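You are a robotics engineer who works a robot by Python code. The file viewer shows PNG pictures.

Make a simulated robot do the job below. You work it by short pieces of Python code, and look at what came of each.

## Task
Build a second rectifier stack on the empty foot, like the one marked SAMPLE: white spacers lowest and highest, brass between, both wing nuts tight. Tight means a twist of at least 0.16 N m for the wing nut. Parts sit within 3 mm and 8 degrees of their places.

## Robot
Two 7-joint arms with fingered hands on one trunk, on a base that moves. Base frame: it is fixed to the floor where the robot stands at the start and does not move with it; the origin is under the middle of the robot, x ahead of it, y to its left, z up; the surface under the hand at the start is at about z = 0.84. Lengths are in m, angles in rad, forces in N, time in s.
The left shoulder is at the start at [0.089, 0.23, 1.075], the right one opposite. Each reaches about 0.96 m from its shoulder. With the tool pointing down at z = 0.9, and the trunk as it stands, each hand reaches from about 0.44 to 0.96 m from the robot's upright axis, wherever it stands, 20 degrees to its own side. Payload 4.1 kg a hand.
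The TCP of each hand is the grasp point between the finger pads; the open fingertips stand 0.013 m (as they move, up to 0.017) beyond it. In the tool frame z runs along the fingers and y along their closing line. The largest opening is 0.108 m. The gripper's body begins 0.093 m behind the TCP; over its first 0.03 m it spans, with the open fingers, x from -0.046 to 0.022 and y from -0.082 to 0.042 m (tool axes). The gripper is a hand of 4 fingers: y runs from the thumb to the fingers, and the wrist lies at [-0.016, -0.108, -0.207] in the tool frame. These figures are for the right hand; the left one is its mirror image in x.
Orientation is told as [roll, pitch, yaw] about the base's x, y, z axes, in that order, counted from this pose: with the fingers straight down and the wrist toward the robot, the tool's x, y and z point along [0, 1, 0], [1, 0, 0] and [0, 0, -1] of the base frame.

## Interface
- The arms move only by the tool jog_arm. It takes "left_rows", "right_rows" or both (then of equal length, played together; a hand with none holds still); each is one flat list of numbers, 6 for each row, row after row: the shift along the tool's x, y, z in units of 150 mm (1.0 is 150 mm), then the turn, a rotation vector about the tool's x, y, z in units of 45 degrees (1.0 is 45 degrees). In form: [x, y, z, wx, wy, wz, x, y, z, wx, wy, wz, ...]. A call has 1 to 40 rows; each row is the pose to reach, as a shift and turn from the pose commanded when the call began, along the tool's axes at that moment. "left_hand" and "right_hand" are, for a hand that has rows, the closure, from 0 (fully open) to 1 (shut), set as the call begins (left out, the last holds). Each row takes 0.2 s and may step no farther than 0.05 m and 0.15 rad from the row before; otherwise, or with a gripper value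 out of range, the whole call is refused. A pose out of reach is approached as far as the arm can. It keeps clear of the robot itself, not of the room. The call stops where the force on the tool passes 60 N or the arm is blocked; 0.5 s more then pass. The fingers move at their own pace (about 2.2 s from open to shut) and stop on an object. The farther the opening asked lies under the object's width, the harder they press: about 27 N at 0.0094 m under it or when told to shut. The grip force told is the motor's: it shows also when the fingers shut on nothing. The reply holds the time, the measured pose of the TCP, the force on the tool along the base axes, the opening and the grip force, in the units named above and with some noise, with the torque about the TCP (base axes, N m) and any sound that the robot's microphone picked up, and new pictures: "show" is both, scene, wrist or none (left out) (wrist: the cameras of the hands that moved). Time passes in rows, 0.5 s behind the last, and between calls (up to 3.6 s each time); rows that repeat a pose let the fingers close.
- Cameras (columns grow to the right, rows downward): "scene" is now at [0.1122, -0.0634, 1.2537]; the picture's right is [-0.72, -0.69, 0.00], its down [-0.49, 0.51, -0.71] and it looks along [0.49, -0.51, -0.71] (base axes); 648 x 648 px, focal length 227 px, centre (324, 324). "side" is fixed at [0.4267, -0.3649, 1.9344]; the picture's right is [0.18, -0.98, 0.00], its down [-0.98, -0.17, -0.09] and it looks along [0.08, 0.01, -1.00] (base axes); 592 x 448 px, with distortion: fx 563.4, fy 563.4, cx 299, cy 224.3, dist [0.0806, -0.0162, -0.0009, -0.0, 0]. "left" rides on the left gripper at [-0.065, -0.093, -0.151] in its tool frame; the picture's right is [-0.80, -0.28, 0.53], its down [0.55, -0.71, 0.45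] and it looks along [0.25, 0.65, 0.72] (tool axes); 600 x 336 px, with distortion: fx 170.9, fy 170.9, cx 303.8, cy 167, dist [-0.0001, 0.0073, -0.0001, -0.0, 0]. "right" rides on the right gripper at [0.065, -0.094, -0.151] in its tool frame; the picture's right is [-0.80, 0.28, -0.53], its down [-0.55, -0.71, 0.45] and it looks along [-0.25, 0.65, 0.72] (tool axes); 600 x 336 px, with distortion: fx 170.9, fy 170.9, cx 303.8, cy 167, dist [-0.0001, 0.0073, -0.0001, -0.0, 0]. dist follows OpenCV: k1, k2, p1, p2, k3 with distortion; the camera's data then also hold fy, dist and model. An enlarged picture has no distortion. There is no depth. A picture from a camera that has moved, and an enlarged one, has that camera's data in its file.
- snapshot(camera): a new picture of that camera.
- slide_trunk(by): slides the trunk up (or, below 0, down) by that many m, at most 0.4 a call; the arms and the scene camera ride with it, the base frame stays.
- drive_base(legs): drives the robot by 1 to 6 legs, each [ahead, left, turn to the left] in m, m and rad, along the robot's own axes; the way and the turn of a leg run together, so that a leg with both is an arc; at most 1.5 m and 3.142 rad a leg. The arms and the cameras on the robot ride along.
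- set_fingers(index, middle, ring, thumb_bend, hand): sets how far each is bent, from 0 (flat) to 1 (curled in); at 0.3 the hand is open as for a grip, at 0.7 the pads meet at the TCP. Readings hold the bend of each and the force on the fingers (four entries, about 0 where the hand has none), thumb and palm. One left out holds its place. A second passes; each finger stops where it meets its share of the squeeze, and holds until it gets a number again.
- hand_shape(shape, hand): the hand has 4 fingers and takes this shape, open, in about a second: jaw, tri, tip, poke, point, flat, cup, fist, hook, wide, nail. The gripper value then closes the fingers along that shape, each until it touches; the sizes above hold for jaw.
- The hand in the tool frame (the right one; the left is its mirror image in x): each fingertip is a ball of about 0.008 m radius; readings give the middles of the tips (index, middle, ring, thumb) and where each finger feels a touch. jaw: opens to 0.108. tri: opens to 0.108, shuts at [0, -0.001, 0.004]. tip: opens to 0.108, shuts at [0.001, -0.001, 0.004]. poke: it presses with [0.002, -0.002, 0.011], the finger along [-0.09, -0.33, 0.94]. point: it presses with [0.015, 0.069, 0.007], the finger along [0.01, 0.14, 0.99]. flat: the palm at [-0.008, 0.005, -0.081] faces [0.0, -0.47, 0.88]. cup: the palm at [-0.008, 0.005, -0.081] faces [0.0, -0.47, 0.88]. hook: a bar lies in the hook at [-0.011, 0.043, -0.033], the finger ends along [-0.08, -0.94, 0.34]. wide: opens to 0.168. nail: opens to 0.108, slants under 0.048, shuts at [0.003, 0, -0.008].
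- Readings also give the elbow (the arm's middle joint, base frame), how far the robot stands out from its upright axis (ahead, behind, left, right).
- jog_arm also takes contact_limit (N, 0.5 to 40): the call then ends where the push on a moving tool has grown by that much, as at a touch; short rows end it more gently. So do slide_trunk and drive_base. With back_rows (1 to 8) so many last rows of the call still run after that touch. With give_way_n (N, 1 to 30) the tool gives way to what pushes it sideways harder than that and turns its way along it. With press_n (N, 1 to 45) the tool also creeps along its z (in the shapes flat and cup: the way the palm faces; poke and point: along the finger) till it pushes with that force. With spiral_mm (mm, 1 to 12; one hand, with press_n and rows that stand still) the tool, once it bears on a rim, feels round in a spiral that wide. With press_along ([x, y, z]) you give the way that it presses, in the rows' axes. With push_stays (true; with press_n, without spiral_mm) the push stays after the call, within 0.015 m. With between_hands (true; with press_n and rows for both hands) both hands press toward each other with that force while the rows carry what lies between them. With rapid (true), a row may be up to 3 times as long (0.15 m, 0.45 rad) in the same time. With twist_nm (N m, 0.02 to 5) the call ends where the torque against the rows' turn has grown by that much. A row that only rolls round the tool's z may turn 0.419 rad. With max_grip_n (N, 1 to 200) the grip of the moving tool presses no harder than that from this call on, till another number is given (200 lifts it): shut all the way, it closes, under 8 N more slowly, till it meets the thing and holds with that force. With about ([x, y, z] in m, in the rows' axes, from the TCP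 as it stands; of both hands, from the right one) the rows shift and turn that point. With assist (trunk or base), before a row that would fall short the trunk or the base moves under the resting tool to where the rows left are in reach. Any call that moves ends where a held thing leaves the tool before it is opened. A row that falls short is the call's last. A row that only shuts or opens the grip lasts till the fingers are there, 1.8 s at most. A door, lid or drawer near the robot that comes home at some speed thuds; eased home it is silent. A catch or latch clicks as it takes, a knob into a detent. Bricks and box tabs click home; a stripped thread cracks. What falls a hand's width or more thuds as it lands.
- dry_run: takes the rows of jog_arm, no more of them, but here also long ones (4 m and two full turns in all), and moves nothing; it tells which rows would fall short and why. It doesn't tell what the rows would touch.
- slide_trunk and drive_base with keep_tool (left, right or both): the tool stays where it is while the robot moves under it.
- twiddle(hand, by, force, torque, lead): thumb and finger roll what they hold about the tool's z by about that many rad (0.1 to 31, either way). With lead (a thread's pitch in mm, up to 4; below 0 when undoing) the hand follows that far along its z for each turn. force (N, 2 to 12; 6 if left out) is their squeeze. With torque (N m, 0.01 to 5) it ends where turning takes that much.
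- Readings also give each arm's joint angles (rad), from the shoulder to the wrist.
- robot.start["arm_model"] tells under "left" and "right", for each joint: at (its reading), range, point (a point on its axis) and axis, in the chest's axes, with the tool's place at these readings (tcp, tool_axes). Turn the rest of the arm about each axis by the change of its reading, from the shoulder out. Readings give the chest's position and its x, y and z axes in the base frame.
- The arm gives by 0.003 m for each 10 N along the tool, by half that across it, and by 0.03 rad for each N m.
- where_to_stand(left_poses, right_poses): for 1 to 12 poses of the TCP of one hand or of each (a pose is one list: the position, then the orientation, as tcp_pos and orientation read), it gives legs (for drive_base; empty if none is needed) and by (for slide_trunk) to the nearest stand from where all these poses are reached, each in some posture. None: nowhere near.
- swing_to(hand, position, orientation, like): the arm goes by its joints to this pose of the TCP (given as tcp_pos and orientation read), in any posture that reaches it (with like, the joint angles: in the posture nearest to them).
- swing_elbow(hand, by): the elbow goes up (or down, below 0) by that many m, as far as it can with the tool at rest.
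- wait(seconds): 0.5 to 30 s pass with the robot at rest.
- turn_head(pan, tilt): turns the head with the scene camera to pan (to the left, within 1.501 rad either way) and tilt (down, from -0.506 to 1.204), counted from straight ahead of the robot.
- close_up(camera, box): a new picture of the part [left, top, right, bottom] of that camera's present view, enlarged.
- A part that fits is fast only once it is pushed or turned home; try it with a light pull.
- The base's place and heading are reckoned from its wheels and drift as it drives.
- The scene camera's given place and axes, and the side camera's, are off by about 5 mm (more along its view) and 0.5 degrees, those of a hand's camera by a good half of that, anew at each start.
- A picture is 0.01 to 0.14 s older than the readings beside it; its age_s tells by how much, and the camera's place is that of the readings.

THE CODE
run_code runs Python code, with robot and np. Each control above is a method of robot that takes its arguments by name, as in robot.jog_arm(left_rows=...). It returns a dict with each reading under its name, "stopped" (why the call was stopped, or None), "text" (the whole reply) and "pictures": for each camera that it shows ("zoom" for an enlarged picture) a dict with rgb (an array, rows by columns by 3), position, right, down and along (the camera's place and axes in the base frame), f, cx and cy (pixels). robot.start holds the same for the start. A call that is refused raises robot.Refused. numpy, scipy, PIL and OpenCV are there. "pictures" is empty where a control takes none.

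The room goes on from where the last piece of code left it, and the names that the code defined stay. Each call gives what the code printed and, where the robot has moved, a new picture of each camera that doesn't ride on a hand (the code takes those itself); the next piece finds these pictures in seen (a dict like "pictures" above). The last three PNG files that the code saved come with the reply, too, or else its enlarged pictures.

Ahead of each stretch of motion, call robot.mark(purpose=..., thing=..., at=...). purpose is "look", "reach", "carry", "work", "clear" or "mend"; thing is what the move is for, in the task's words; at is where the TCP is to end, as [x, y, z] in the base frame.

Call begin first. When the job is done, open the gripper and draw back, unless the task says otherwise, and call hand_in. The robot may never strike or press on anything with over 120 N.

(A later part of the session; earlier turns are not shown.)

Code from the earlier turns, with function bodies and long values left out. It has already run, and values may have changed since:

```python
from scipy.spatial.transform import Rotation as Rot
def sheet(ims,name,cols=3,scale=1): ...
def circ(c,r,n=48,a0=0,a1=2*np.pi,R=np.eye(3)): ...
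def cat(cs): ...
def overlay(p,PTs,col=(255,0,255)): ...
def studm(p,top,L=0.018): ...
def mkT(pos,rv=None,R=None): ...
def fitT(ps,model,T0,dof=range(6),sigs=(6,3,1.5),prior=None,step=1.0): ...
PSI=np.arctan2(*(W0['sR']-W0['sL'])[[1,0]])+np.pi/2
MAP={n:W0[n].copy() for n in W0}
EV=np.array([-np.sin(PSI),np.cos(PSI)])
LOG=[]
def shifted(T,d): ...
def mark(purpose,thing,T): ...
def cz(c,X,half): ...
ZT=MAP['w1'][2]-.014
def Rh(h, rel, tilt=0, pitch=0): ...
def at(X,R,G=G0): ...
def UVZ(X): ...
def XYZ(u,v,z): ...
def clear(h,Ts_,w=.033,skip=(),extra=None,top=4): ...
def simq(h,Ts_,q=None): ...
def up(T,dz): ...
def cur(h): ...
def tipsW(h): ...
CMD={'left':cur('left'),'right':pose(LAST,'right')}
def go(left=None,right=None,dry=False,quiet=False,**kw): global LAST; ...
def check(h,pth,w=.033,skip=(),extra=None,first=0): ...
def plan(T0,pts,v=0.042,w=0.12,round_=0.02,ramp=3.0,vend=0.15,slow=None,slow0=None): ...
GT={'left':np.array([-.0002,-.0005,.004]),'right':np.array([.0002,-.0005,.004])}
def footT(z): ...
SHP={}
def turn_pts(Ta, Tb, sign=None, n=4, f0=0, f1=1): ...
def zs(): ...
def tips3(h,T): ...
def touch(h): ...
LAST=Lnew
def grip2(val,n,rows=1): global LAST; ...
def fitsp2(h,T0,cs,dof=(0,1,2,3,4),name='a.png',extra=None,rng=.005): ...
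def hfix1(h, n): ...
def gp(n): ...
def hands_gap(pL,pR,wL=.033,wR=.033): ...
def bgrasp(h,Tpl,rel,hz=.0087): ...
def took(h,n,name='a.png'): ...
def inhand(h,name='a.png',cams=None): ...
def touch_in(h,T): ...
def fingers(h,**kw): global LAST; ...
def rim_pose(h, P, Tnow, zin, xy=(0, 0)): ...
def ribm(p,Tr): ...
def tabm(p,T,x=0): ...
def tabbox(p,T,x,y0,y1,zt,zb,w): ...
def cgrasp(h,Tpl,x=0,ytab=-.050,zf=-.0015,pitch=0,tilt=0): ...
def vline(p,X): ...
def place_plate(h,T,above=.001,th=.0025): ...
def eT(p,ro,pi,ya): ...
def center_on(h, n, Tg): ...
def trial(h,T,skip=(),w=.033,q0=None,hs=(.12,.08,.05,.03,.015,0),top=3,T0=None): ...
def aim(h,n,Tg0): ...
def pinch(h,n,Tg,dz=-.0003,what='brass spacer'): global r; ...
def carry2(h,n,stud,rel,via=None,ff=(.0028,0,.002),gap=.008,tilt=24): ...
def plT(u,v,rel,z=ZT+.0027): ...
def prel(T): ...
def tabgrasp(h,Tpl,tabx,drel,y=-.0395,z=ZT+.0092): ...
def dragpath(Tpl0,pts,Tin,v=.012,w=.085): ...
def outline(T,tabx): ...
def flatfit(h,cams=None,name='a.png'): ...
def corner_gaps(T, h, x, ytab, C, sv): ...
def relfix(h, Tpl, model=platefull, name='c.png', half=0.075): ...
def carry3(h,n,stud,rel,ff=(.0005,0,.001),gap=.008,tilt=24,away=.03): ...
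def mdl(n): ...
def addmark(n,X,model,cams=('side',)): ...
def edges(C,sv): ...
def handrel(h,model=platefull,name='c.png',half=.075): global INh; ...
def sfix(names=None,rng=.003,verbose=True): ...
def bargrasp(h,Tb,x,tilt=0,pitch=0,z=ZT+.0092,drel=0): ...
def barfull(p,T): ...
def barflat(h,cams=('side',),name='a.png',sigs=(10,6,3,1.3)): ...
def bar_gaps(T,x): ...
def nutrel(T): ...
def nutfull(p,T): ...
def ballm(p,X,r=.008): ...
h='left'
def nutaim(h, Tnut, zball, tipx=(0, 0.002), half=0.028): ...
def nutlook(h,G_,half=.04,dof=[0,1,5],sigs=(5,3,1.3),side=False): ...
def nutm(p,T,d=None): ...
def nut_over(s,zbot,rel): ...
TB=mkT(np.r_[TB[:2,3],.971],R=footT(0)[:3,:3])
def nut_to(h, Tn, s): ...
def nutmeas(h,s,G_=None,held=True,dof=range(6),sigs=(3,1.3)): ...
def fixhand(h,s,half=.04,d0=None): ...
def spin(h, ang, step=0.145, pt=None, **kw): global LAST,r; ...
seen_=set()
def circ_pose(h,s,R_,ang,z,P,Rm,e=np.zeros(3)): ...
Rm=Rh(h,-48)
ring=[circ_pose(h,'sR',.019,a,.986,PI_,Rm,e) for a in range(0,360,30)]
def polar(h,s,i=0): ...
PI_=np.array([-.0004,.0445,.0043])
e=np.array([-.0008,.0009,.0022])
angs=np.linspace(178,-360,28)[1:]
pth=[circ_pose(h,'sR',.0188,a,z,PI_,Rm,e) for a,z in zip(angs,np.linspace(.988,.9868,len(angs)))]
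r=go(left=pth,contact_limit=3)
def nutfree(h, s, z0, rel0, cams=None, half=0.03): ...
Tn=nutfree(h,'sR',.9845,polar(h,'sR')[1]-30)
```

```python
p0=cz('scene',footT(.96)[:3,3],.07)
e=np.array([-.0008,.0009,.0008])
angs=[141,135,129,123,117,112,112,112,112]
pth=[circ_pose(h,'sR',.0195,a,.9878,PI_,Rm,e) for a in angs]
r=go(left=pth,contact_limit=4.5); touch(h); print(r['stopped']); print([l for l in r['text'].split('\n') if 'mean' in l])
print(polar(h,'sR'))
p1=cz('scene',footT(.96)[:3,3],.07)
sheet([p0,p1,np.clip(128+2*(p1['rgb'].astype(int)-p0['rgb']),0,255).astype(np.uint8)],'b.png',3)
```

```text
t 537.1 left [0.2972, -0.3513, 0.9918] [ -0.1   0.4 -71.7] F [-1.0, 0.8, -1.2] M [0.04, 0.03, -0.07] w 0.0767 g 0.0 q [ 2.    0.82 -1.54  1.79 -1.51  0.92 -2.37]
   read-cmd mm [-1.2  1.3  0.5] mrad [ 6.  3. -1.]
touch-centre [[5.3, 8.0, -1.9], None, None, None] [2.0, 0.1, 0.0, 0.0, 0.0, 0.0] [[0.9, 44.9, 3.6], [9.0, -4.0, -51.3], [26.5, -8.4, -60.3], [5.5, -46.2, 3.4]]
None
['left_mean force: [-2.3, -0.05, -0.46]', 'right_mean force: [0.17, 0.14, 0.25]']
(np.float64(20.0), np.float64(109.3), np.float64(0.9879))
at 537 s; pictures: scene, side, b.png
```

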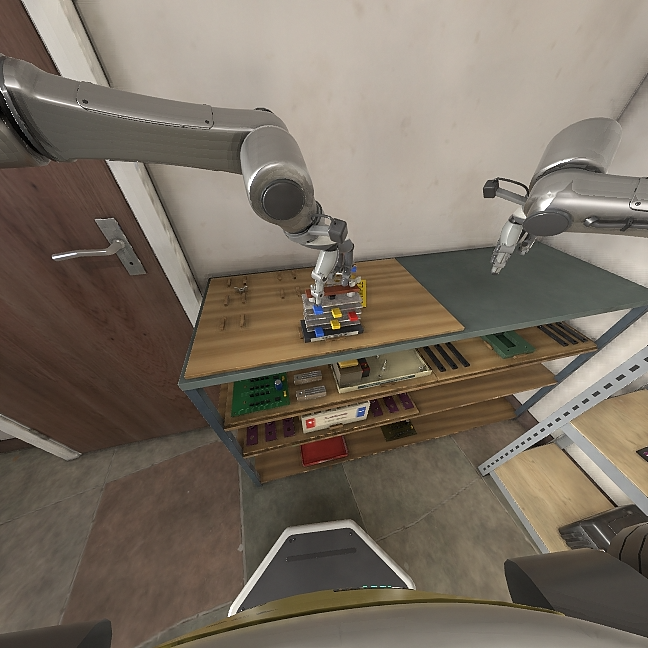

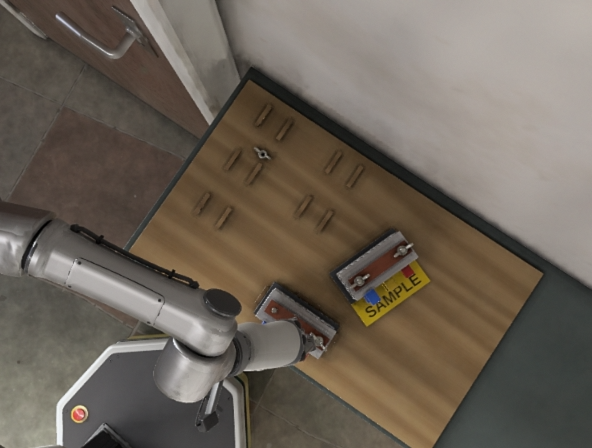

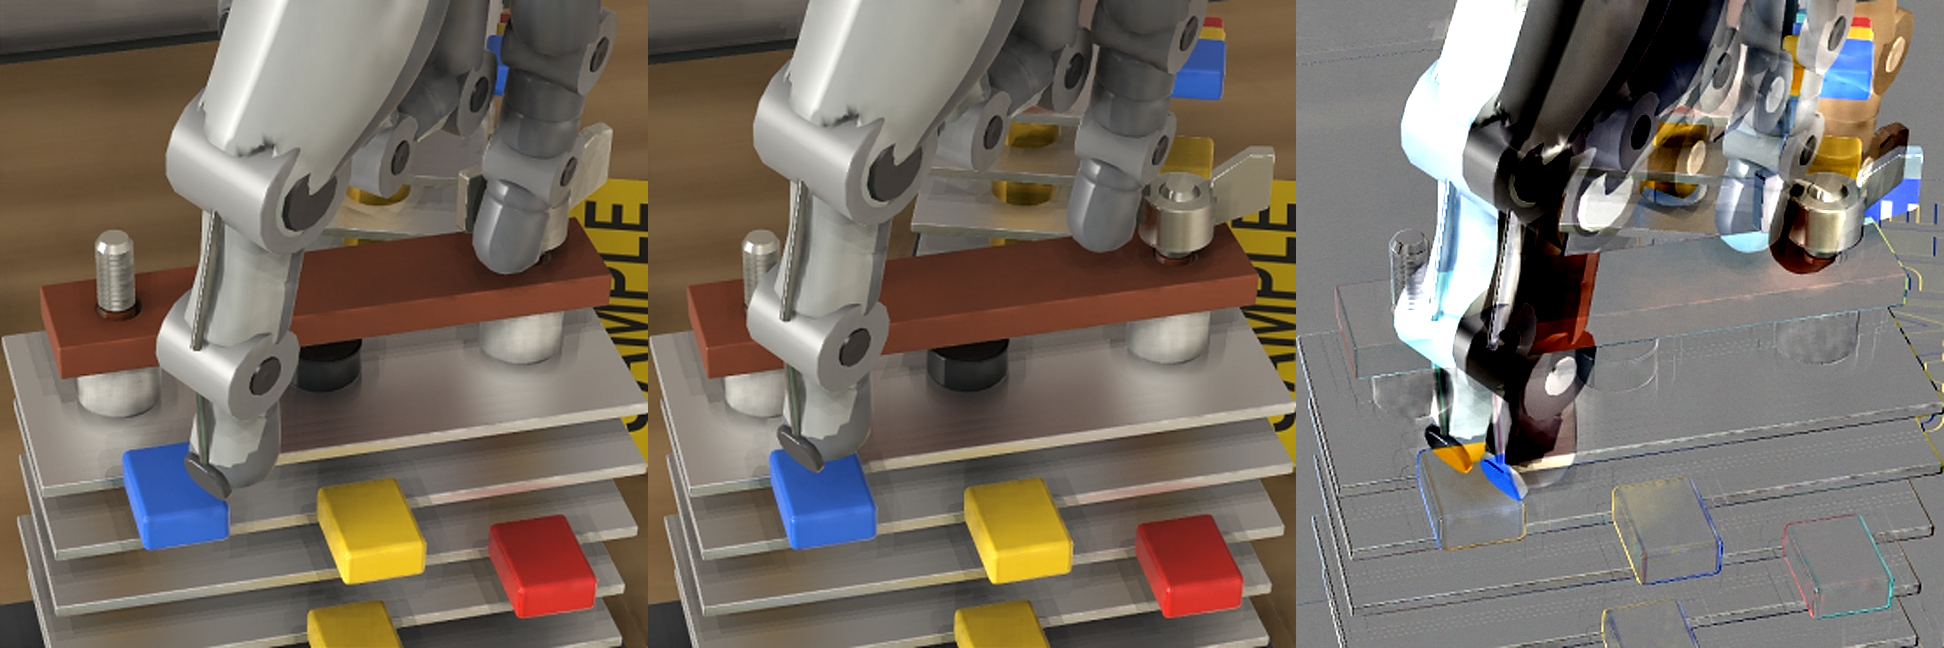

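```python
HID=[]
def nutz(s,z0,rel0,name='a.png'):
    # the nut's hub top against the stud's tip and the bar, in the scene camera
    sfix([k for k in('sL','sR','sS','sn1') if k in MAP and k not in HID],verbose=False)
    p=cz('scene',MAP[s]+[0,0,-.003],.028); T0=mkT(MAP[s],[0,0,0])
    def mdl(p,T):
        d=T[:3,3]-MAP[s]; P,Tt=cat([barfull(p,shifted(TB,d))]); k=(np.linalg.norm(P-MAP[s],axis=1)<.04)&(np.linalg.norm((P-MAP[s])[:,:2],axis=1)>.008)
        return cat([(P[k],Tt[k]),circ(MAP[s]+d,.0028,32),circ(MAP[s]+d,.0028,32)])
    Tb,sb=fitT([p],mdl,T0,[0,1],(2.5,1.3)); d=(Tb-T0)[:3,3]; res=[]
    for dz in(-.002,-.001,0,.001,.002):
        for da in(-12,0,12): res.append(fitT([p],nutfull,mkT(np.r_[MAP[s][:2],z0+dz]+d,[0,0,PSI+np.radians(rel0+da)]),[2,5],(3,1.5)))
    T,sc=max(res,key=lambda a:a[1]); print('hub top %.4f gap %.2f rel %.1f score %.2f'%(T[2,3],(T[2,3]-.981)*1e3,nutrel(T),sc),np.round(d*1e3,1),round(sb,2))
    im=overlay(p,[nutfull(p,T),mdl(p,Tb)]); return shifted(T,-d),[im,p['rgb']]
Ta,i0=nutz('sR',.9858,77)
angs=np.linspace(112,112-360,21)[1:]
pth=[circ_pose(h,'sR',.0192,a,z,PI_,Rm,e) for a,z in zip(angs,np.linspace(.9878,.9868,len(angs)))]
r=go(left=pth+[pth[-1]]*2,contact_limit=7); touch(h); print(r['stopped']); print([l for l in r['text'].split('\n') if 'mean' in l])
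print(polar(h,'sR'))
Tb,i1=nutz('sR',.9835,polar(h,'sR')[1]-31)
sheet(i0+i1,'a.png',4,.75)
```

```text
hub top 0.9866 gap 5.63 rel 75.0 score 1.03 [-0.   0.2  0. ] 0.89
t 542.8 left [0.2968, -0.3517, 0.9909] [ -0.1   0.4 -71.7] F [-0.9, 2.2, -0.5] M [0.01, 0.01, 0.0] w 0.0777 g 0.1 q [ 2.    0.82 -1.54  1.79 -1.51  0.93 -2.37]
   read-cmd mm [-1.6  1.2  0.6] mrad [ 6.  3. -1.]
touch-centre [[4.3, 7.2, -1.0], None, None, None] [2.1, 0.1, 0.0, 0.0, 0.1, 0.0] [[0.8, 43.5, 5.6], [9.0, -4.0, -51.3], [26.5, -8.4, -60.3], [5.5, -46.2, 3.4]]
None
['left_mean force: [-1.74, 0.95, -0.37]', 'right_mean force: [0.16, 0.3, -0.11]']
(np.float64(20.8), np.float64(112.1), np.float64(0.985))
hub top 0.9852 gap 4.23 rel 78.5 score 1.01 [-0.1  0.   0. ] 1.01
at 543 s; pictures: scene, side, a.png
```

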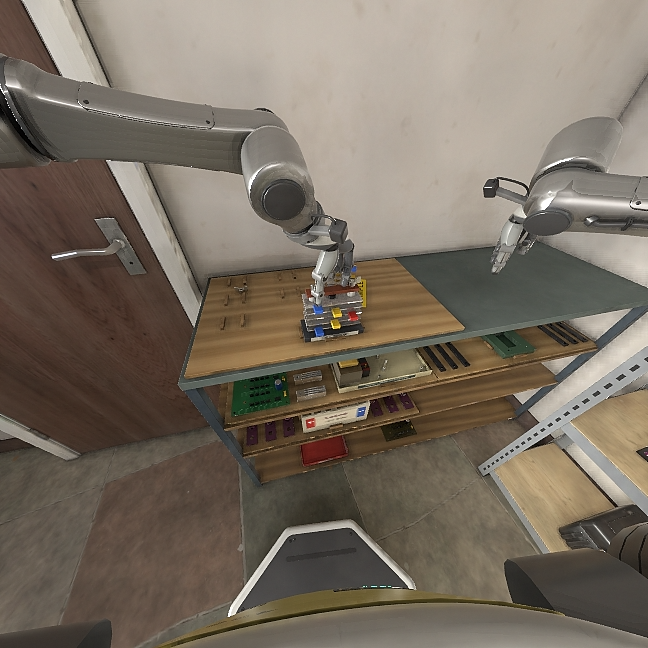

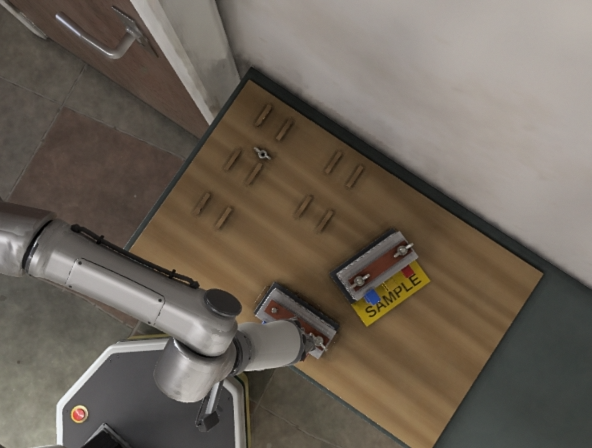

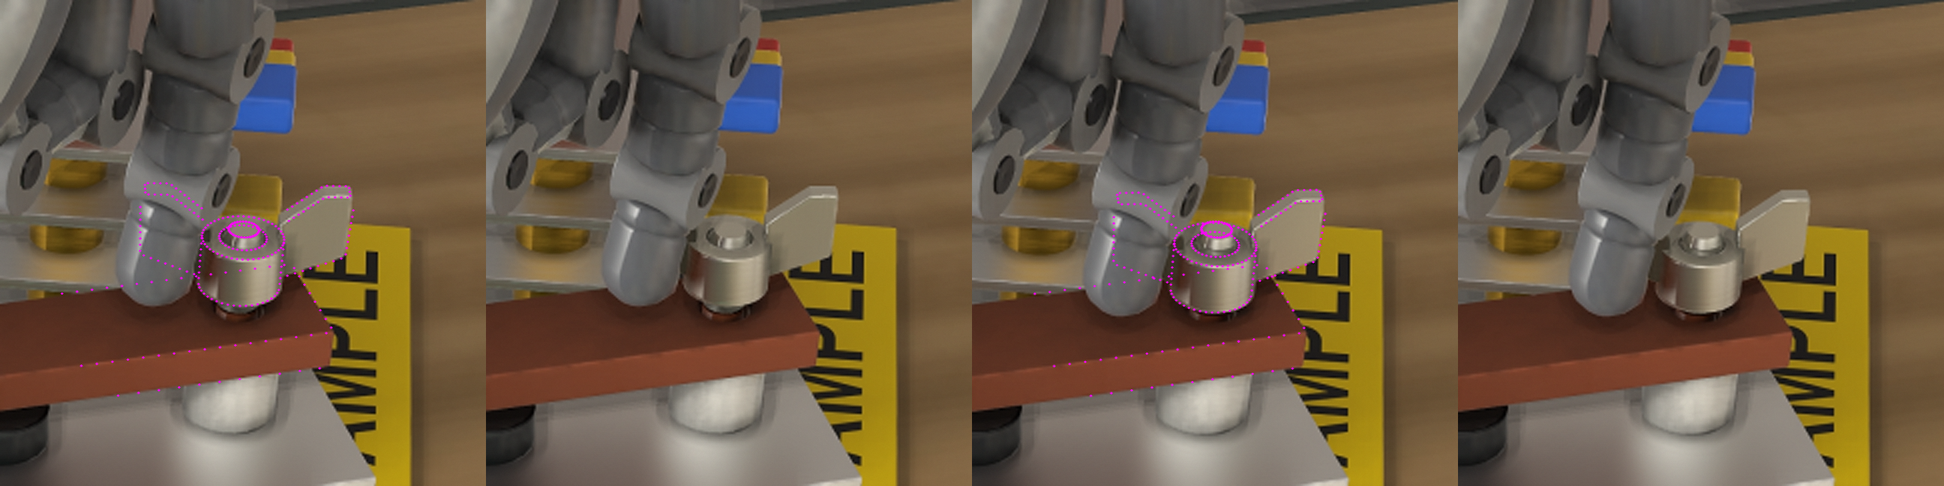

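```python
angs=np.linspace(112,112-720,39)[1:]
pth=[circ_pose(h,'sR',.019,a,z,PI_,Rm,e) for a,z in zip(angs,np.linspace(.9868,.986,len(angs)))]
r=go(left=pth+[pth[-1]]*2,contact_limit=7); touch(h); print(r['stopped']); print([l for l in r['text'].split('\n') if 'mean' in l])
print(polar(h,'sR'))
Tc,i2=nutz('sR',.9825,polar(h,'sR')[1]-33)
sheet(i2,'a.png',2,1)
```

```text
t 553.3 left [0.2964, -0.352, 0.9895] [ -0.1   0.4 -71.7] F [-0.4, 2.0, -0.1] M [0.03, 0.0, 0.01] w 0.0759 g 0.1 q [ 2.    0.82 -1.54  1.79 -1.52  0.92 -2.37]
   read-cmd mm [-2.   1.1  0. ] mrad [ 6.  3. -1.]
touch-centre [[3.8, 6.9, -0.4], None, None, None] [2.1, 0.0, 0.1, 0.0, 0.0, 0.1] [[1.8, 43.1, 4.0], [9.0, -4.0, -51.3], [26.5, -8.4, -60.3], [5.5, -46.2, 3.4]]
None
['left_mean force: [-1.64, 0.8, -0.04]', 'right_mean force: [0.04, -0.14, 0.13]']
(np.float64(21.2), np.float64(111.0), np.float64(0.9852))
hub top 0.9834 gap 2.44 rel 80.9 score 1.02 [0.  0.3 0. ] 1.18
at 553 s; pictures: scene, side, a.png
```

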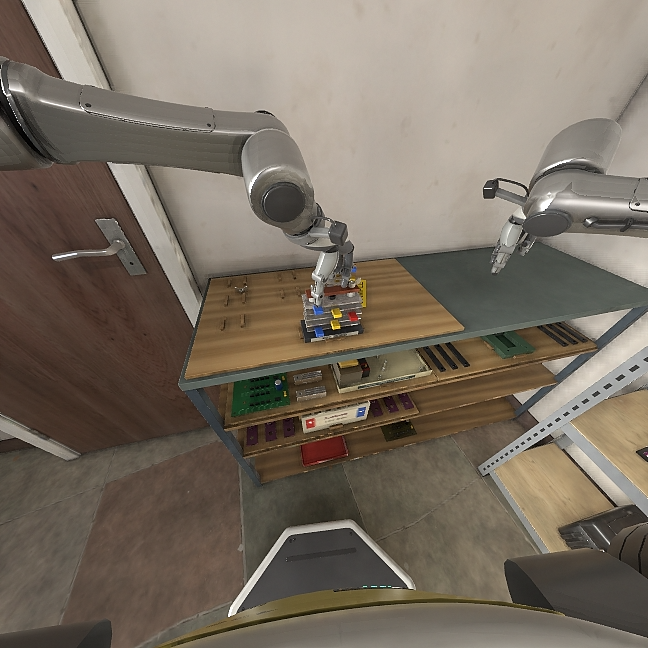

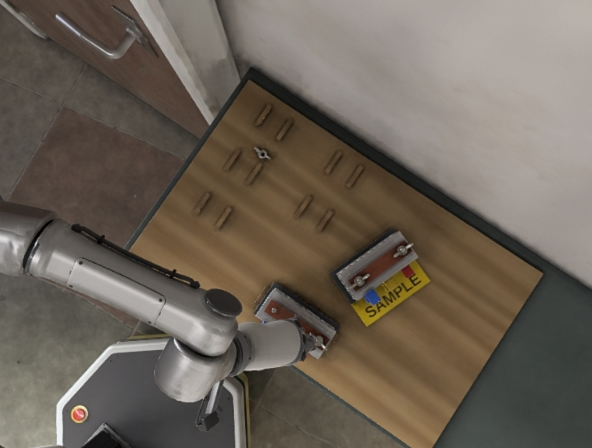

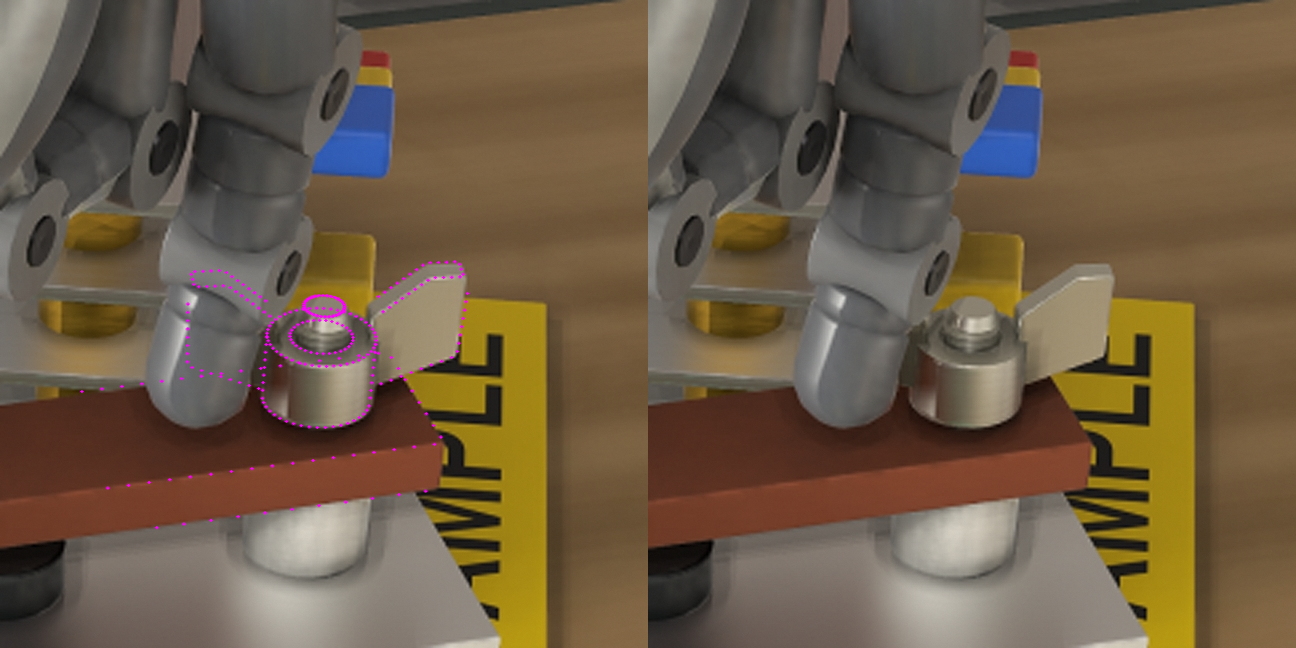

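```python
e=np.array([-.0012,.001,.0008])
angs=np.linspace(112,112-540,30)[1:]
pth=[circ_pose(h,'sR',R_,a,.986,PI_,Rm,e) for a,R_ in zip(angs,np.r_[.0185,.018,[.0175]*27])]
r=go(left=pth+[pth[-1]]*2,contact_limit=7); touch(h); print(r['stopped']); print([l for l in r['text'].split('\n') if 'mean' in l])
print(polar(h,'sR'))
Tc,i2=nutz('sR',.9818,polar(h,'sR')[1]-33)
sheet(i2,'a.png',2,1)
```

```text
t 559.6 left [0.3142, -0.3642, 0.9901] [  0.1   0.3 -71.5] F [-0.6, 6.9, 1.3] M [-0.06, -0.05, 0.06] w 0.0777 g 0.0 q [ 1.97  0.8  -1.54  1.72 -1.5   0.93 -2.43]
  STOPPED stopped in row 25 (left hand): the force on the tool changed by as much as was asked; the commanded pose now lies on the row's line, as far along as the tool got
   read-cmd mm [0.5 0.2 0.6] mrad [6. 1. 2.]
touch-centre [[1.9, 9.0, -1.0], None, None, None] [6.9, 0.1, 0.0, 0.1, 0.0, 0.1] [[-0.1, 44.0, 4.4], [9.0, -4.0, -51.3], [26.5, -8.4, -60.3], [5.5, -46.2, 3.4]]
stopped in row 25 (left hand): the force on the tool changed by as much as was asked; the commanded pose now lies on the row's line, as far along as the tool got
[]
(np.float64(19.0), np.float64(47.2), np.float64(0.9854))
hub top 0.9850 gap 4.03 rel 179.8 score 0.48 [0.3 0.5 0. ] 0.47
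at 560 s; pictures: scene, side, a.png
```

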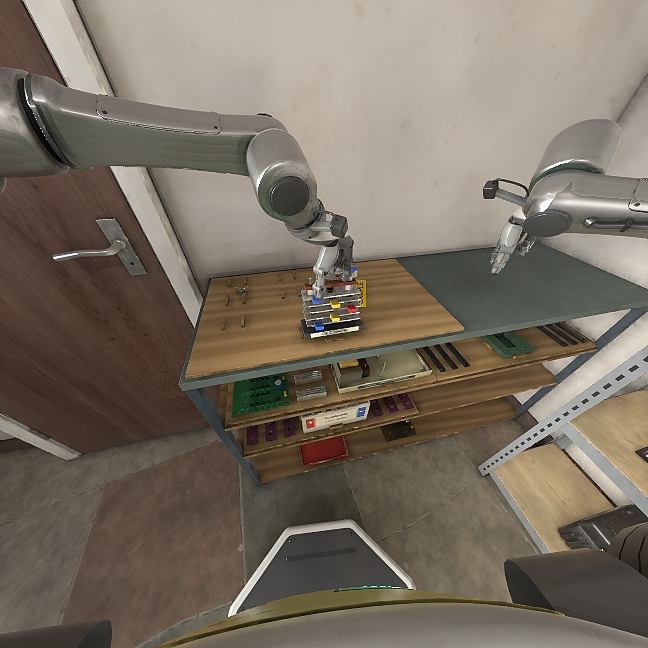

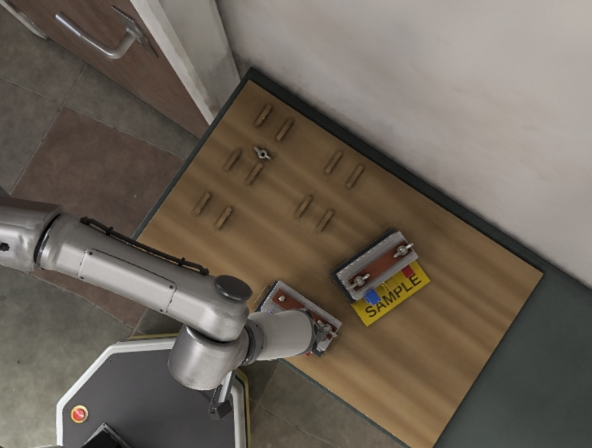

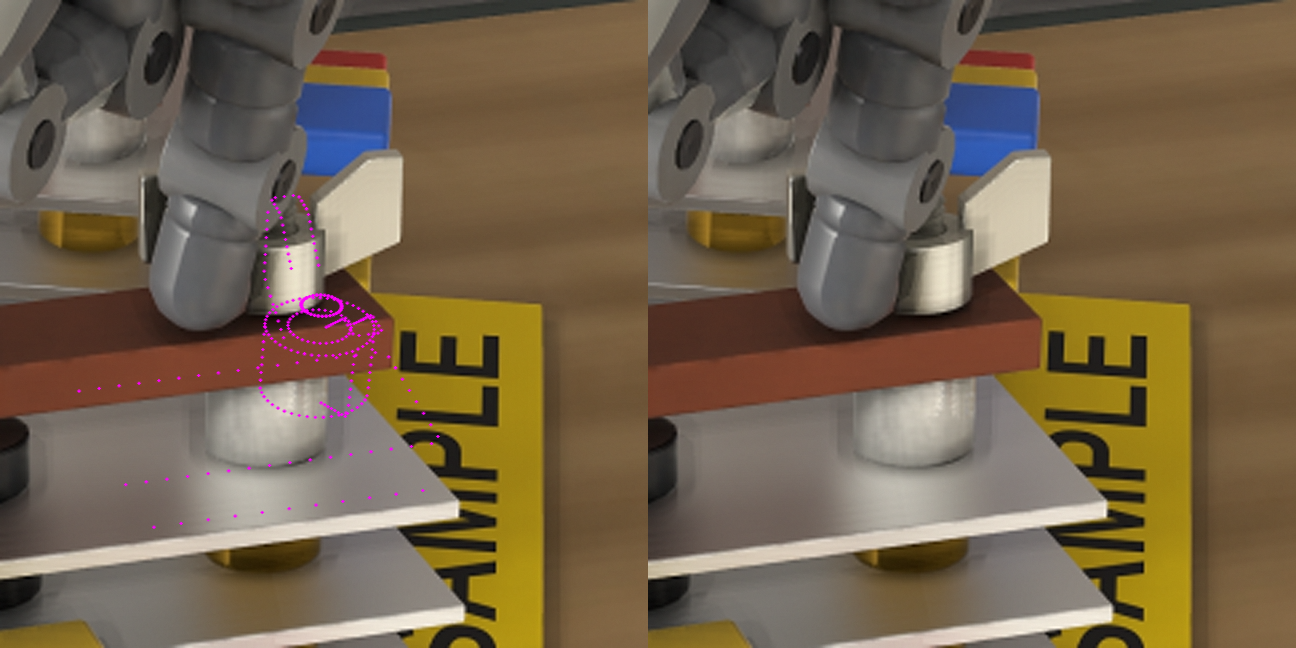

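```python
ps=[cz('scene',footT(.92)[:3,3],.11),cz('side',footT(.92)[:3,3],.11),cz('left',MAP['sR'],.07)]
sheet(ps,'a.png',3)
print(UVZ(np.array(LAST['left_force']))); print(np.round(UVZ(tipsW(h)),4))
```

```text
[[-3.3155  6.0809  1.3   ]]
[[ 0.4633 -0.2404  0.9854]
 [ 0.438  -0.199   1.0414]
 [ 0.4481 -0.184   1.0505]
 [ 0.4069 -0.1697  0.987 ]]
at 560 s; pictures: a.png
```

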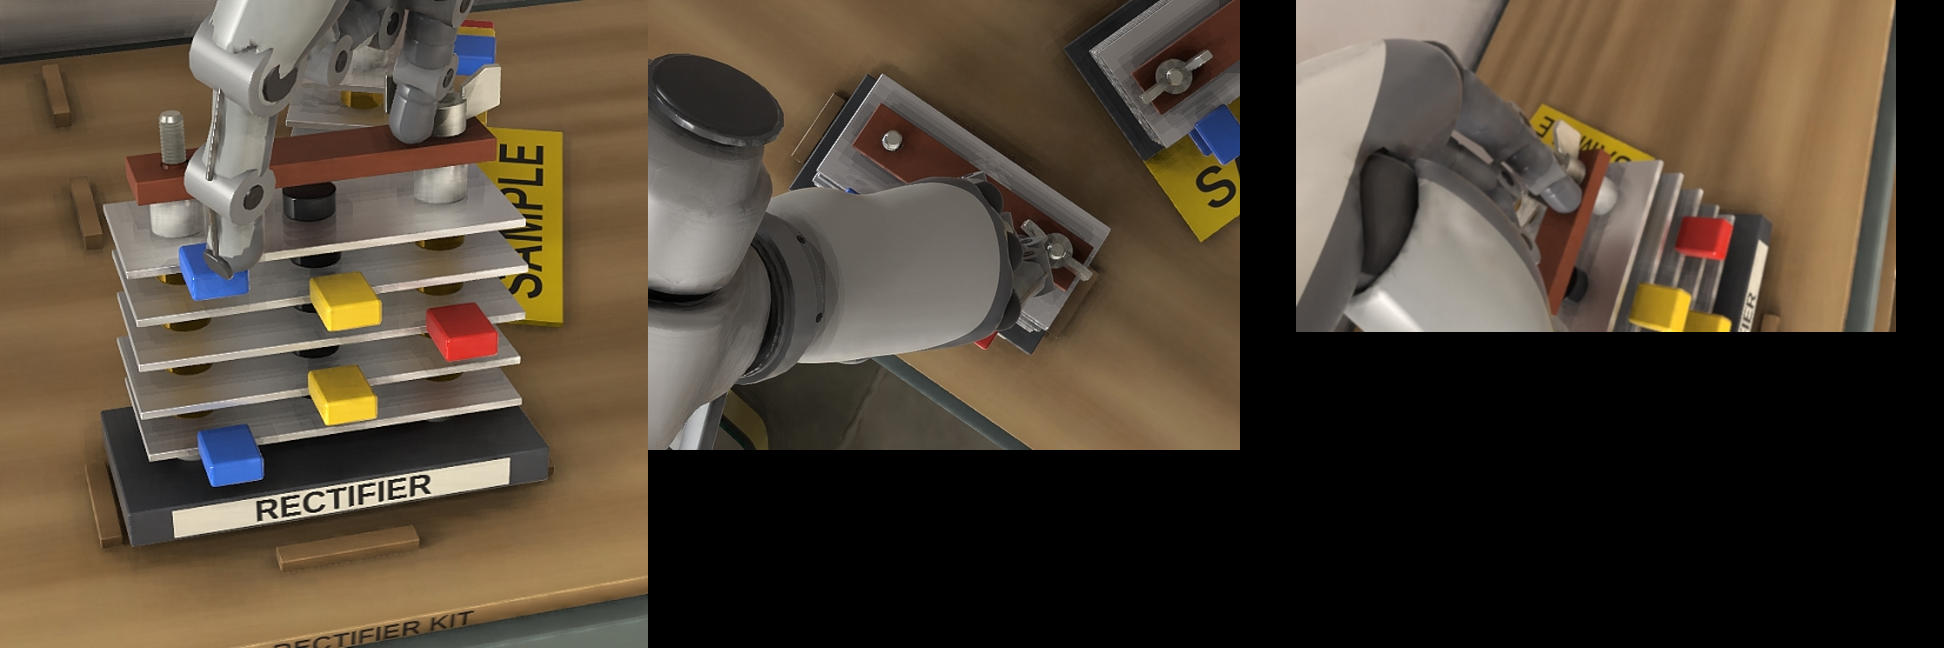

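```python
F0=footT(ZT); piv=XYZ(.4504+.036,-.2093,ZT); best=None
ps=[cz('scene',footT(.97)[:3,3]+XYZ(.018,0,0),.075),cz('side',footT(.97)[:3,3]+XYZ(.018,0,0),.075)]
def barstuds(p,T): return cat([barfull(p,T)]+[circ(T[:3,3]+T[:3,0]*x+T[:3,2]*.0174,.0028,24,R=T[:3,:3]) for x in(-.045,.045)])
for ang in(6,7,8,9,10):
  for dv in(0,.003,.006):
    Rr=Rot.from_rotvec(np.r_[EV,0]*np.radians(ang)).as_matrix(); G_=mkT(piv+Rr@(TB[:3,3]-piv)+XYZ(0,dv,0),R=Rr@TB[:3,:3])
    T_,s_=fitT(ps,barstuds,G_,[0,1,2],(5,3))
    if best is None or s_>best[1]: best=(T_,s_)
T_,s_=fitT(ps,barstuds,best[0],range(6),(3,1.5)); print(s_,np.round(np.degrees(Rot.from_matrix(footT(0)[:3,:3].T@T_[:3,:3]).as_euler('xyz')),2),np.round(UVZ(T_[:3,3]-TB[:3,3])*1e3,1))
tipR=T_[:3,3]+T_[:3,0]*.045+T_[:3,2]*.0174; print('stud tip shift',np.round(UVZ(tipR-MAP['sR'])*1e3,1))
ps2=[cz('scene',tipR,.03),cz('side',tipR,.03)]; res=[]
for a in(80,95,110):
    Rz=Rot.from_rotvec([0,0,np.radians(a+90)]).as_matrix(); res.append(fitT(ps2,nutfull,mkT(tipR-T_[:3,2]*.007,R=T_[:3,:3]@Rz),[0,1,2,5],(4,2,1.5)))
Tn_,sn_=max(res,key=lambda a:a[1]); print(nutrel(Tn_),sn_,'nut in bar',np.round((np.linalg.inv(T_)@Tn_)[:3,3]*1e3,1),'finger in nut',np.round(tips3(h,Tn_)[0]*1e3,1))
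sheet([overlay(p,[barstuds(p,T_)]) for p in ps]+[overlay(p,[nutfull(p,Tn_),ballm(p,tipsW(h)[0])]) for p in ps2],'a.png',4,.75)
```

```text
1.2364066181254856 [-11.35  -0.1   -0.28] [[22.6  0.3  4.2]]
stud tip shift [[26.4 -0.5  4. ]]
83.61171867776658 1.072057123195954 nut in bar [44.2 -0.5 11. ] finger in nut [12.2 12.9 -2.9]
at 560 s; pictures: a.png
```

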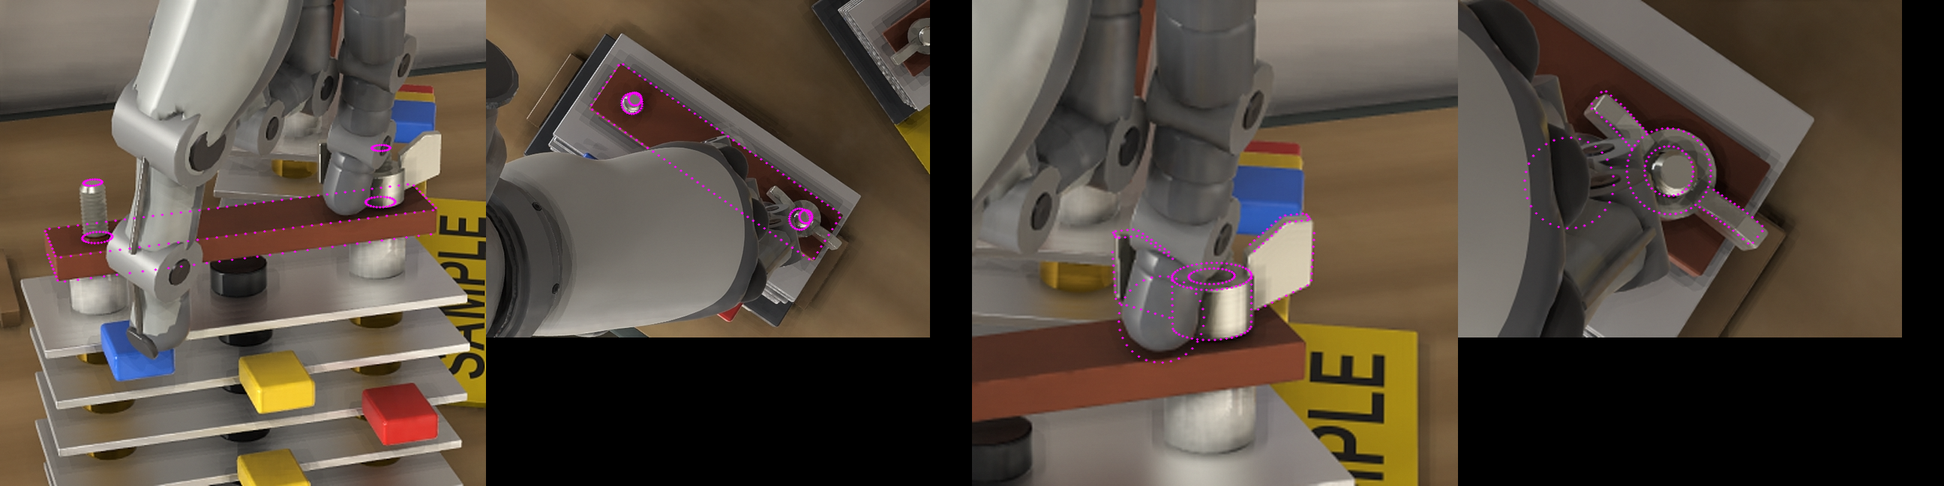

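```python
for L in LOG[-4:]: print([l for l in L['text'].split('\n') if any(w in l for w in('sound','hear','thud','click','knock'))],[k for k in L if 'sound' in k])
T0=CMD[h].copy(); du=[.5,1.5,3,5,7,9,11,13,15,17,18.5,20,21.3,22.5,23.7,25,26.5,28]; dv=np.r_[.8,1.6,[2.]*16]
pth=[shifted(T0,XYZ(-a*1e-3,b*1e-3,0)) for a,b in zip(du,dv)]
mark('mend','rectifier stack',pth[-1])
r=go(left=pth+[pth[-1]]*2); touch(h); print(r['stopped']); print([l for l in r['text'].split('\n') if any(w in l for w in('mean','sound','hear','thud'))])
print(polar(h,'sR'))
ps=[cz('scene',footT(.92)[:3,3],.11),cz('side',footT(.92)[:3,3],.11)]
Tc,i2=nutz('sR',.982,84)
sheet(ps+i2[:1],'a.png',3)
```

```text
[] []
[] []
[] []
[] []
t 564.1 left [0.2904, -0.356, 0.9896] [  0.    0.4 -71.5] F [0.1, 0.2, -0.4] M [-0.01, 0.02, -0.02] w 0.0808 g 0.1 q [ 2.    0.8  -1.53  1.79 -1.52  0.94 -2.34]
   read-cmd mm [ 1.6 -4.6  0.1] mrad [7. 2. 2.]
touch-centre [[4.5, 6.4, -1.4], None, None, None] [0.5, 0.1, 0.0, 0.1, 0.1, 0.0] [[1.4, 47.9, 3.8], [9.0, -4.0, -51.3], [26.5, -8.4, -60.3], [5.5, -46.2, 3.4]]
None
['left_mean force: [-1.06, 0.89, -0.7]', 'right_mean force: [-0.17, -0.09, -0.05]']
(np.float64(13.1), np.float64(130.2), np.float64(0.9855))
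hub top 0.9822 gap 1.17 rel 85.5 score 0.66 [-0.2 -1.1  0. ] 0.75
at 564 s; pictures: scene, side, a.png
```

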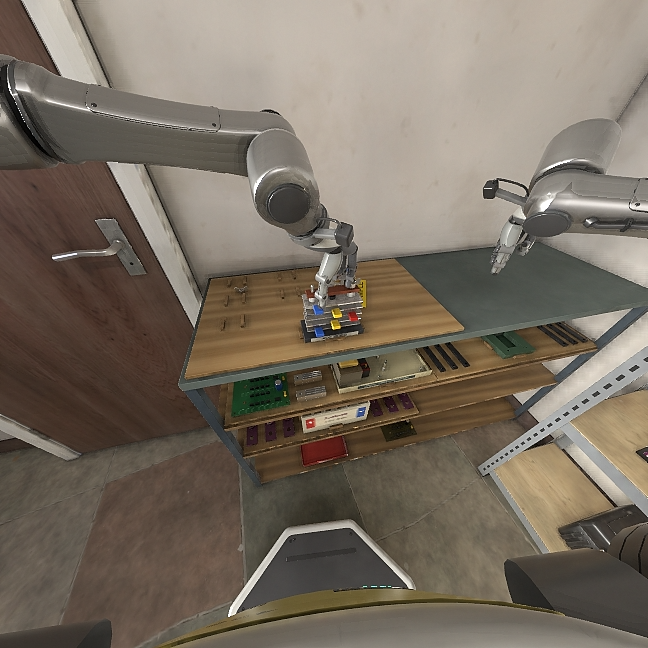

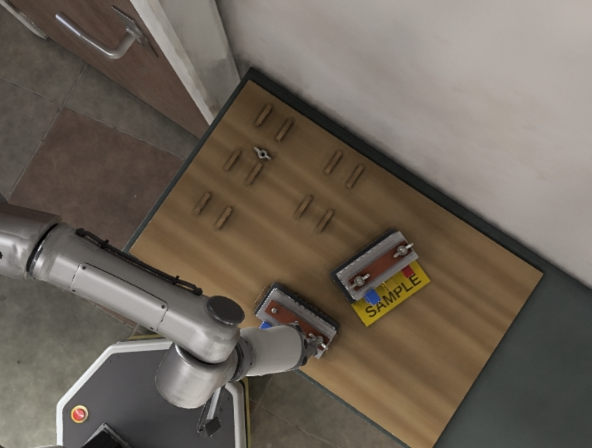

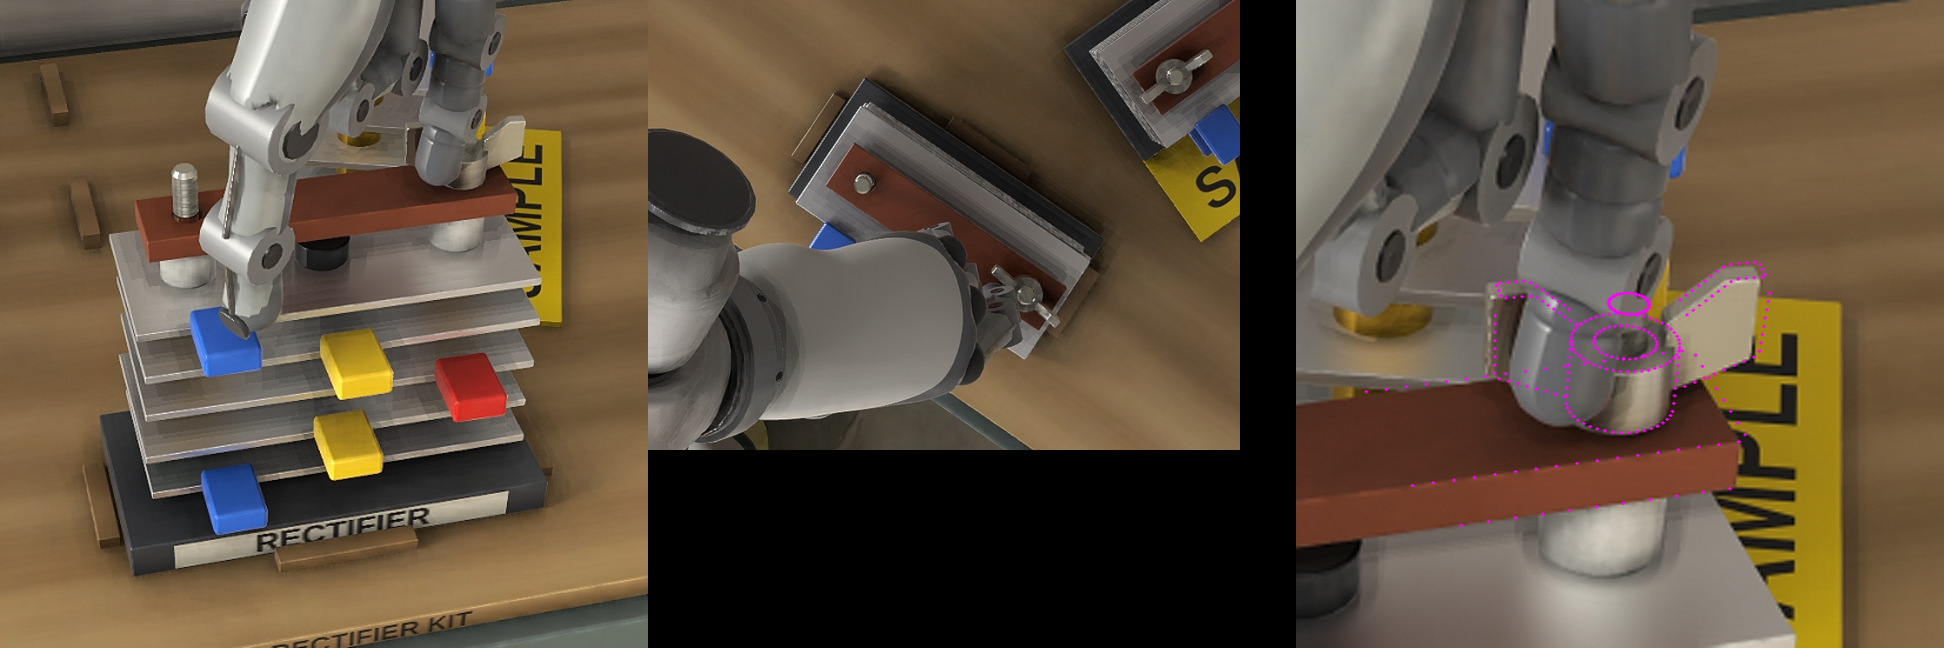

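```python
hr='right'; SHP['right']='tip'
for s in('sR','sL'):
    X=np.r_[MAP[s][:2],.985]
    Ta=at(X,Rh(hr,130),GT[hr]); pts=turn_pts(CMD[hr],up(Ta,.06),sign=1,n=6)+[Ta]; pth=plan(CMD[hr],pts); q,t=simq(hr,pth); print(s,len(pth),t)
    for rel in np.arange(140,-111,-10):
        T_=at(X,Rh(hr,rel),GT[hr]); q,t=simq(hr,[T_],q)
        if rel%20==0 or rel<-80: print(rel,t,clear(hr,[T_],.05,skip=('sR' if s=='sR' else 'sL',),top=2))
```

```text
sR 31 q [ 1.58  0.89 -1.04  1.56  2.38 -1.67 -1.23] margin 0.27(j6) err 0.0000 dq 0.13 elb [ 0.26 -0.53  1.14]
140 q [ 1.58  0.84 -1.03  1.51  2.38 -1.78 -1.36] margin 0.23(j6) err 0.0000 dq 0.13 elb [ 0.28 -0.52  1.14] [('stack', (22.3, 0)), ('sL', (51.5, 0))]
120 q [ 1.57  0.95 -1.05  1.63  2.36 -1.55 -1.1 ] margin 0.46(j6) err 0.0000 dq 0.14 elb [ 0.25 -0.55  1.14] [('stack', (23.7, 0)), ('sL', (43.9, 0))]
100 q [ 1.58  1.05 -1.1   1.77  2.28 -1.3  -0.79] margin 0.58(j5) err 0.0000 dq 0.16 elb [ 0.22 -0.58  1.15] [('stack', (27.3, 0)), ('sL', (35.1, 0))]
80 q [ 1.62  1.15 -1.19  1.94  2.14 -1.08 -0.42] margin 0.58(j4) err 0.0000 dq 0.20 elb [ 0.2  -0.6   1.17] [('stack', (27.3, 0)), ('sL', (35.2, 0))]
60 q [ 1.69  1.22 -1.31  2.09  1.88 -0.91  0.07] margin 0.42(j4) err 0.0000 dq 0.26 elb [ 0.17 -0.61  1.19] [('stack', (27.3, 0)), ('sL', (44.1, 0))]
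40 q [ 1.76  1.25 -1.43  2.22  1.56 -0.89  0.63] margin 0.30(j4) err 0.0000 dq 0.28 elb [ 0.16 -0.61  1.2 ] [('stack', (27.2, 0)), ('sL', (57.9, 0))]
20 q [ 1.8   1.22 -1.48  2.29  1.32 -1.04  1.13] margin 0.22(j4) err 0.0000 dq 0.24 elb [ 0.17 -0.6   1.21] [('stack', (23.7, 0)), ('sample', (50.8, 0))]
0 q [ 1.85  1.15 -1.51  2.32  1.25 -1.26  1.54] margin 0.19(j4) err 0.0000 dq 0.20 elb [ 0.19 -0.58  1.22] [('stack', (22.8, 0)), ('sample', (44.6, 0))]
-20 q [ 1.91  1.06 -1.54  2.3   1.3  -1.47  1.89] margin 0.21(j4) err 0.0000 dq 0.17 elb [ 0.21 -0.55  1.24] [('stack', (22.8, 0)), ('sample', (47.4, 0))]
-40 q [ 1.96  0.96 -1.56  2.23  1.43 -1.65  2.21] margin 0.28(j4) err 0.0000 dq 0.15 elb [ 0.23 -0.51  1.25] [('stack', (22.8, 0)), ('sample', (57.9, 0))]
-60 q [ 2.    0.87 -1.58  2.13  1.61 -1.79  2.5 ] margin 0.22(j6) err 0.0000 dq 0.14 elb [ 0.25 -0.48  1.26] [('stack', (23.9, 0)), ('sL', (47.5, 0))]
-80 q [ 2.02  0.79 -1.59  1.99  1.8  -1.88  2.76] margin 0.12(j6) err 0.0000 dq 0.13 elb [ 0.26 -0.45  1.26] [('stack', (27.8, 0)), ('sL', (37.8, 0))]
-90 q [ 2.03  0.75 -1.61  1.91  1.89 -1.92  2.89] margin 0.09(j6) err 0.0000 dq 0.13 elb [ 0.26 -0.44  1.26] [('stack', (27.8, 0)), ('sL', (35.7, 0))]
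-100 q [ 2.07  0.72 -1.66  1.83  2.   -1.91  3.  ] margin 0.00(j7) err 0.0000 dq 0.11 elb [ 0.26 -0.42  1.27] [('stack', (27.8, 0)), ('sL', (35.9, 0))]
-110 q [ 2.25  0.63 -1.93  1.74  2.21 -1.75  3.  ] margin 0.00(j7) err 0.0000 dq 0.27 elb [ 0.24 -0.37  1.32] [('stack', (27.8, 0)), ('sL', (38.3, 0))]
sL 31 q [ 1.61  0.73 -1.02  1.55  2.33 -1.59 -1.11] margin 0.27(j4) err 0.0000 dq 0.12 elb [ 0.3  -0.48  1.13]
140 q [ 1.62  0.68 -1.01  1.48  2.34 -1.71 -1.25] margin 0.30(j6) err 0.0000 dq 0.14 elb [ 0.31 -0.46  1.13] [('stack', (26.7, 0)), ('sR', (60.5, 0))]
120 q [ 1.61  0.78 -1.05  1.62  2.3  -1.47 -0.96] margin 0.54(j6) err 0.0000 dq 0.15 elb [ 0.29 -0.5   1.14] [('stack', (27.8, 0)), ('sR', (47.5, 0))]
100 q [ 1.63  0.89 -1.11  1.78  2.2  -1.22 -0.63] margin 0.66(j5) err 0.0000 dq 0.17 elb [ 0.26 -0.53  1.15] [('stack', (27.8, 0)), ('sR', (37.8, 0))]
80 q [ 1.68  0.98 -1.22  1.95  2.02 -1.   -0.22] margin 0.56(j4) err 0.0000 dq 0.22 elb [ 0.24 -0.55  1.17] [('stack', (27.8, 0)), ('sR', (35.9, 0))]
60 q [ 1.77  1.04 -1.37  2.1   1.74 -0.86  0.31] margin 0.41(j4) err 0.0000 dq 0.28 elb [ 0.22 -0.56  1.2 ] [('stack', (24.5, 0)), ('sR', (42.7, 0))]
40 q [ 1.84  1.05 -1.47  2.2   1.44 -0.9   0.87] margin 0.31(j4) err 0.0000 dq 0.27 elb [ 0.22 -0.55  1.22] [('stack', (22.8, 0)), ('sR', (55.1, 0))]
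20 q [ 1.88  1.01 -1.51  2.25  1.28 -1.08  1.33] margin 0.26(j4) err 0.0000 dq 0.22 elb [ 0.23 -0.53  1.23] [('stack', (22.8, 0)), ('sR', (64.3, 0))]
0 q [ 1.94  0.93 -1.55  2.26  1.27 -1.29  1.71] margin 0.26(j4) err 0.0000 dq 0.18 elb [ 0.24 -0.51  1.25] [('stack', (22.8, 0)), ('sR', (61.8, 0))]
-20 q [ 2.    0.83 -1.57  2.21  1.36 -1.49  2.03] margin 0.30(j4) err 0.0000 dq 0.16 elb [ 0.25 -0.47  1.26] [('stack', (23.2, 0)), ('sR', (55.6, 0))]
-40 q [ 2.05  0.74 -1.58  2.12  1.52 -1.64  2.32] margin 0.37(j6) err 0.0000 dq 0.14 elb [ 0.26 -0.43  1.27] [('stack', (26.4, 0)), ('sR', (51.5, 0))]
-60 q [ 2.09  0.65 -1.6   2.    1.71 -1.76  2.58] margin 0.25(j6) err 0.0000 dq 0.13 elb [ 0.27 -0.39  1.28] [('stack', (27.3, 0)), ('sR', (43.9, 0))]
-80 q [ 2.11  0.57 -1.61  1.84  1.9  -1.85  2.82] margin 0.16(j6) err 0.0000 dq 0.12 elb [ 0.27 -0.36  1.28] [('stack', (27.3, 0)), ('sR', (35.1, 0))]
-90 q [ 2.11  0.54 -1.63  1.76  2.   -1.88  2.94] margin 0.06(j7) err 0.0000 dq 0.12 elb [ 0.28 -0.35  1.28] [('stack', (27.3, 0)), ('sR', (33.9, 0))]
-100 q [ 2.2   0.49 -1.76  1.67  2.15 -1.82  3.  ] margin 0.00(j7) err 0.0000 dq 0.15 elb [ 0.27 -0.33  1.3 ] [('stack', (27.3, 0)), ('sR', (35.2, 0))]
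-110 q [ 2.32  0.41 -1.95  1.57  2.35 -1.72  3.  ] margin 0.00(j7) err 0.0000 dq 0.20 elb [ 0.25 -0.28  1.32] [('stack', (25.5, 0)), ('sR', (38.8, 0))]
at 564 s; pictures: none, as the robot has not moved
```

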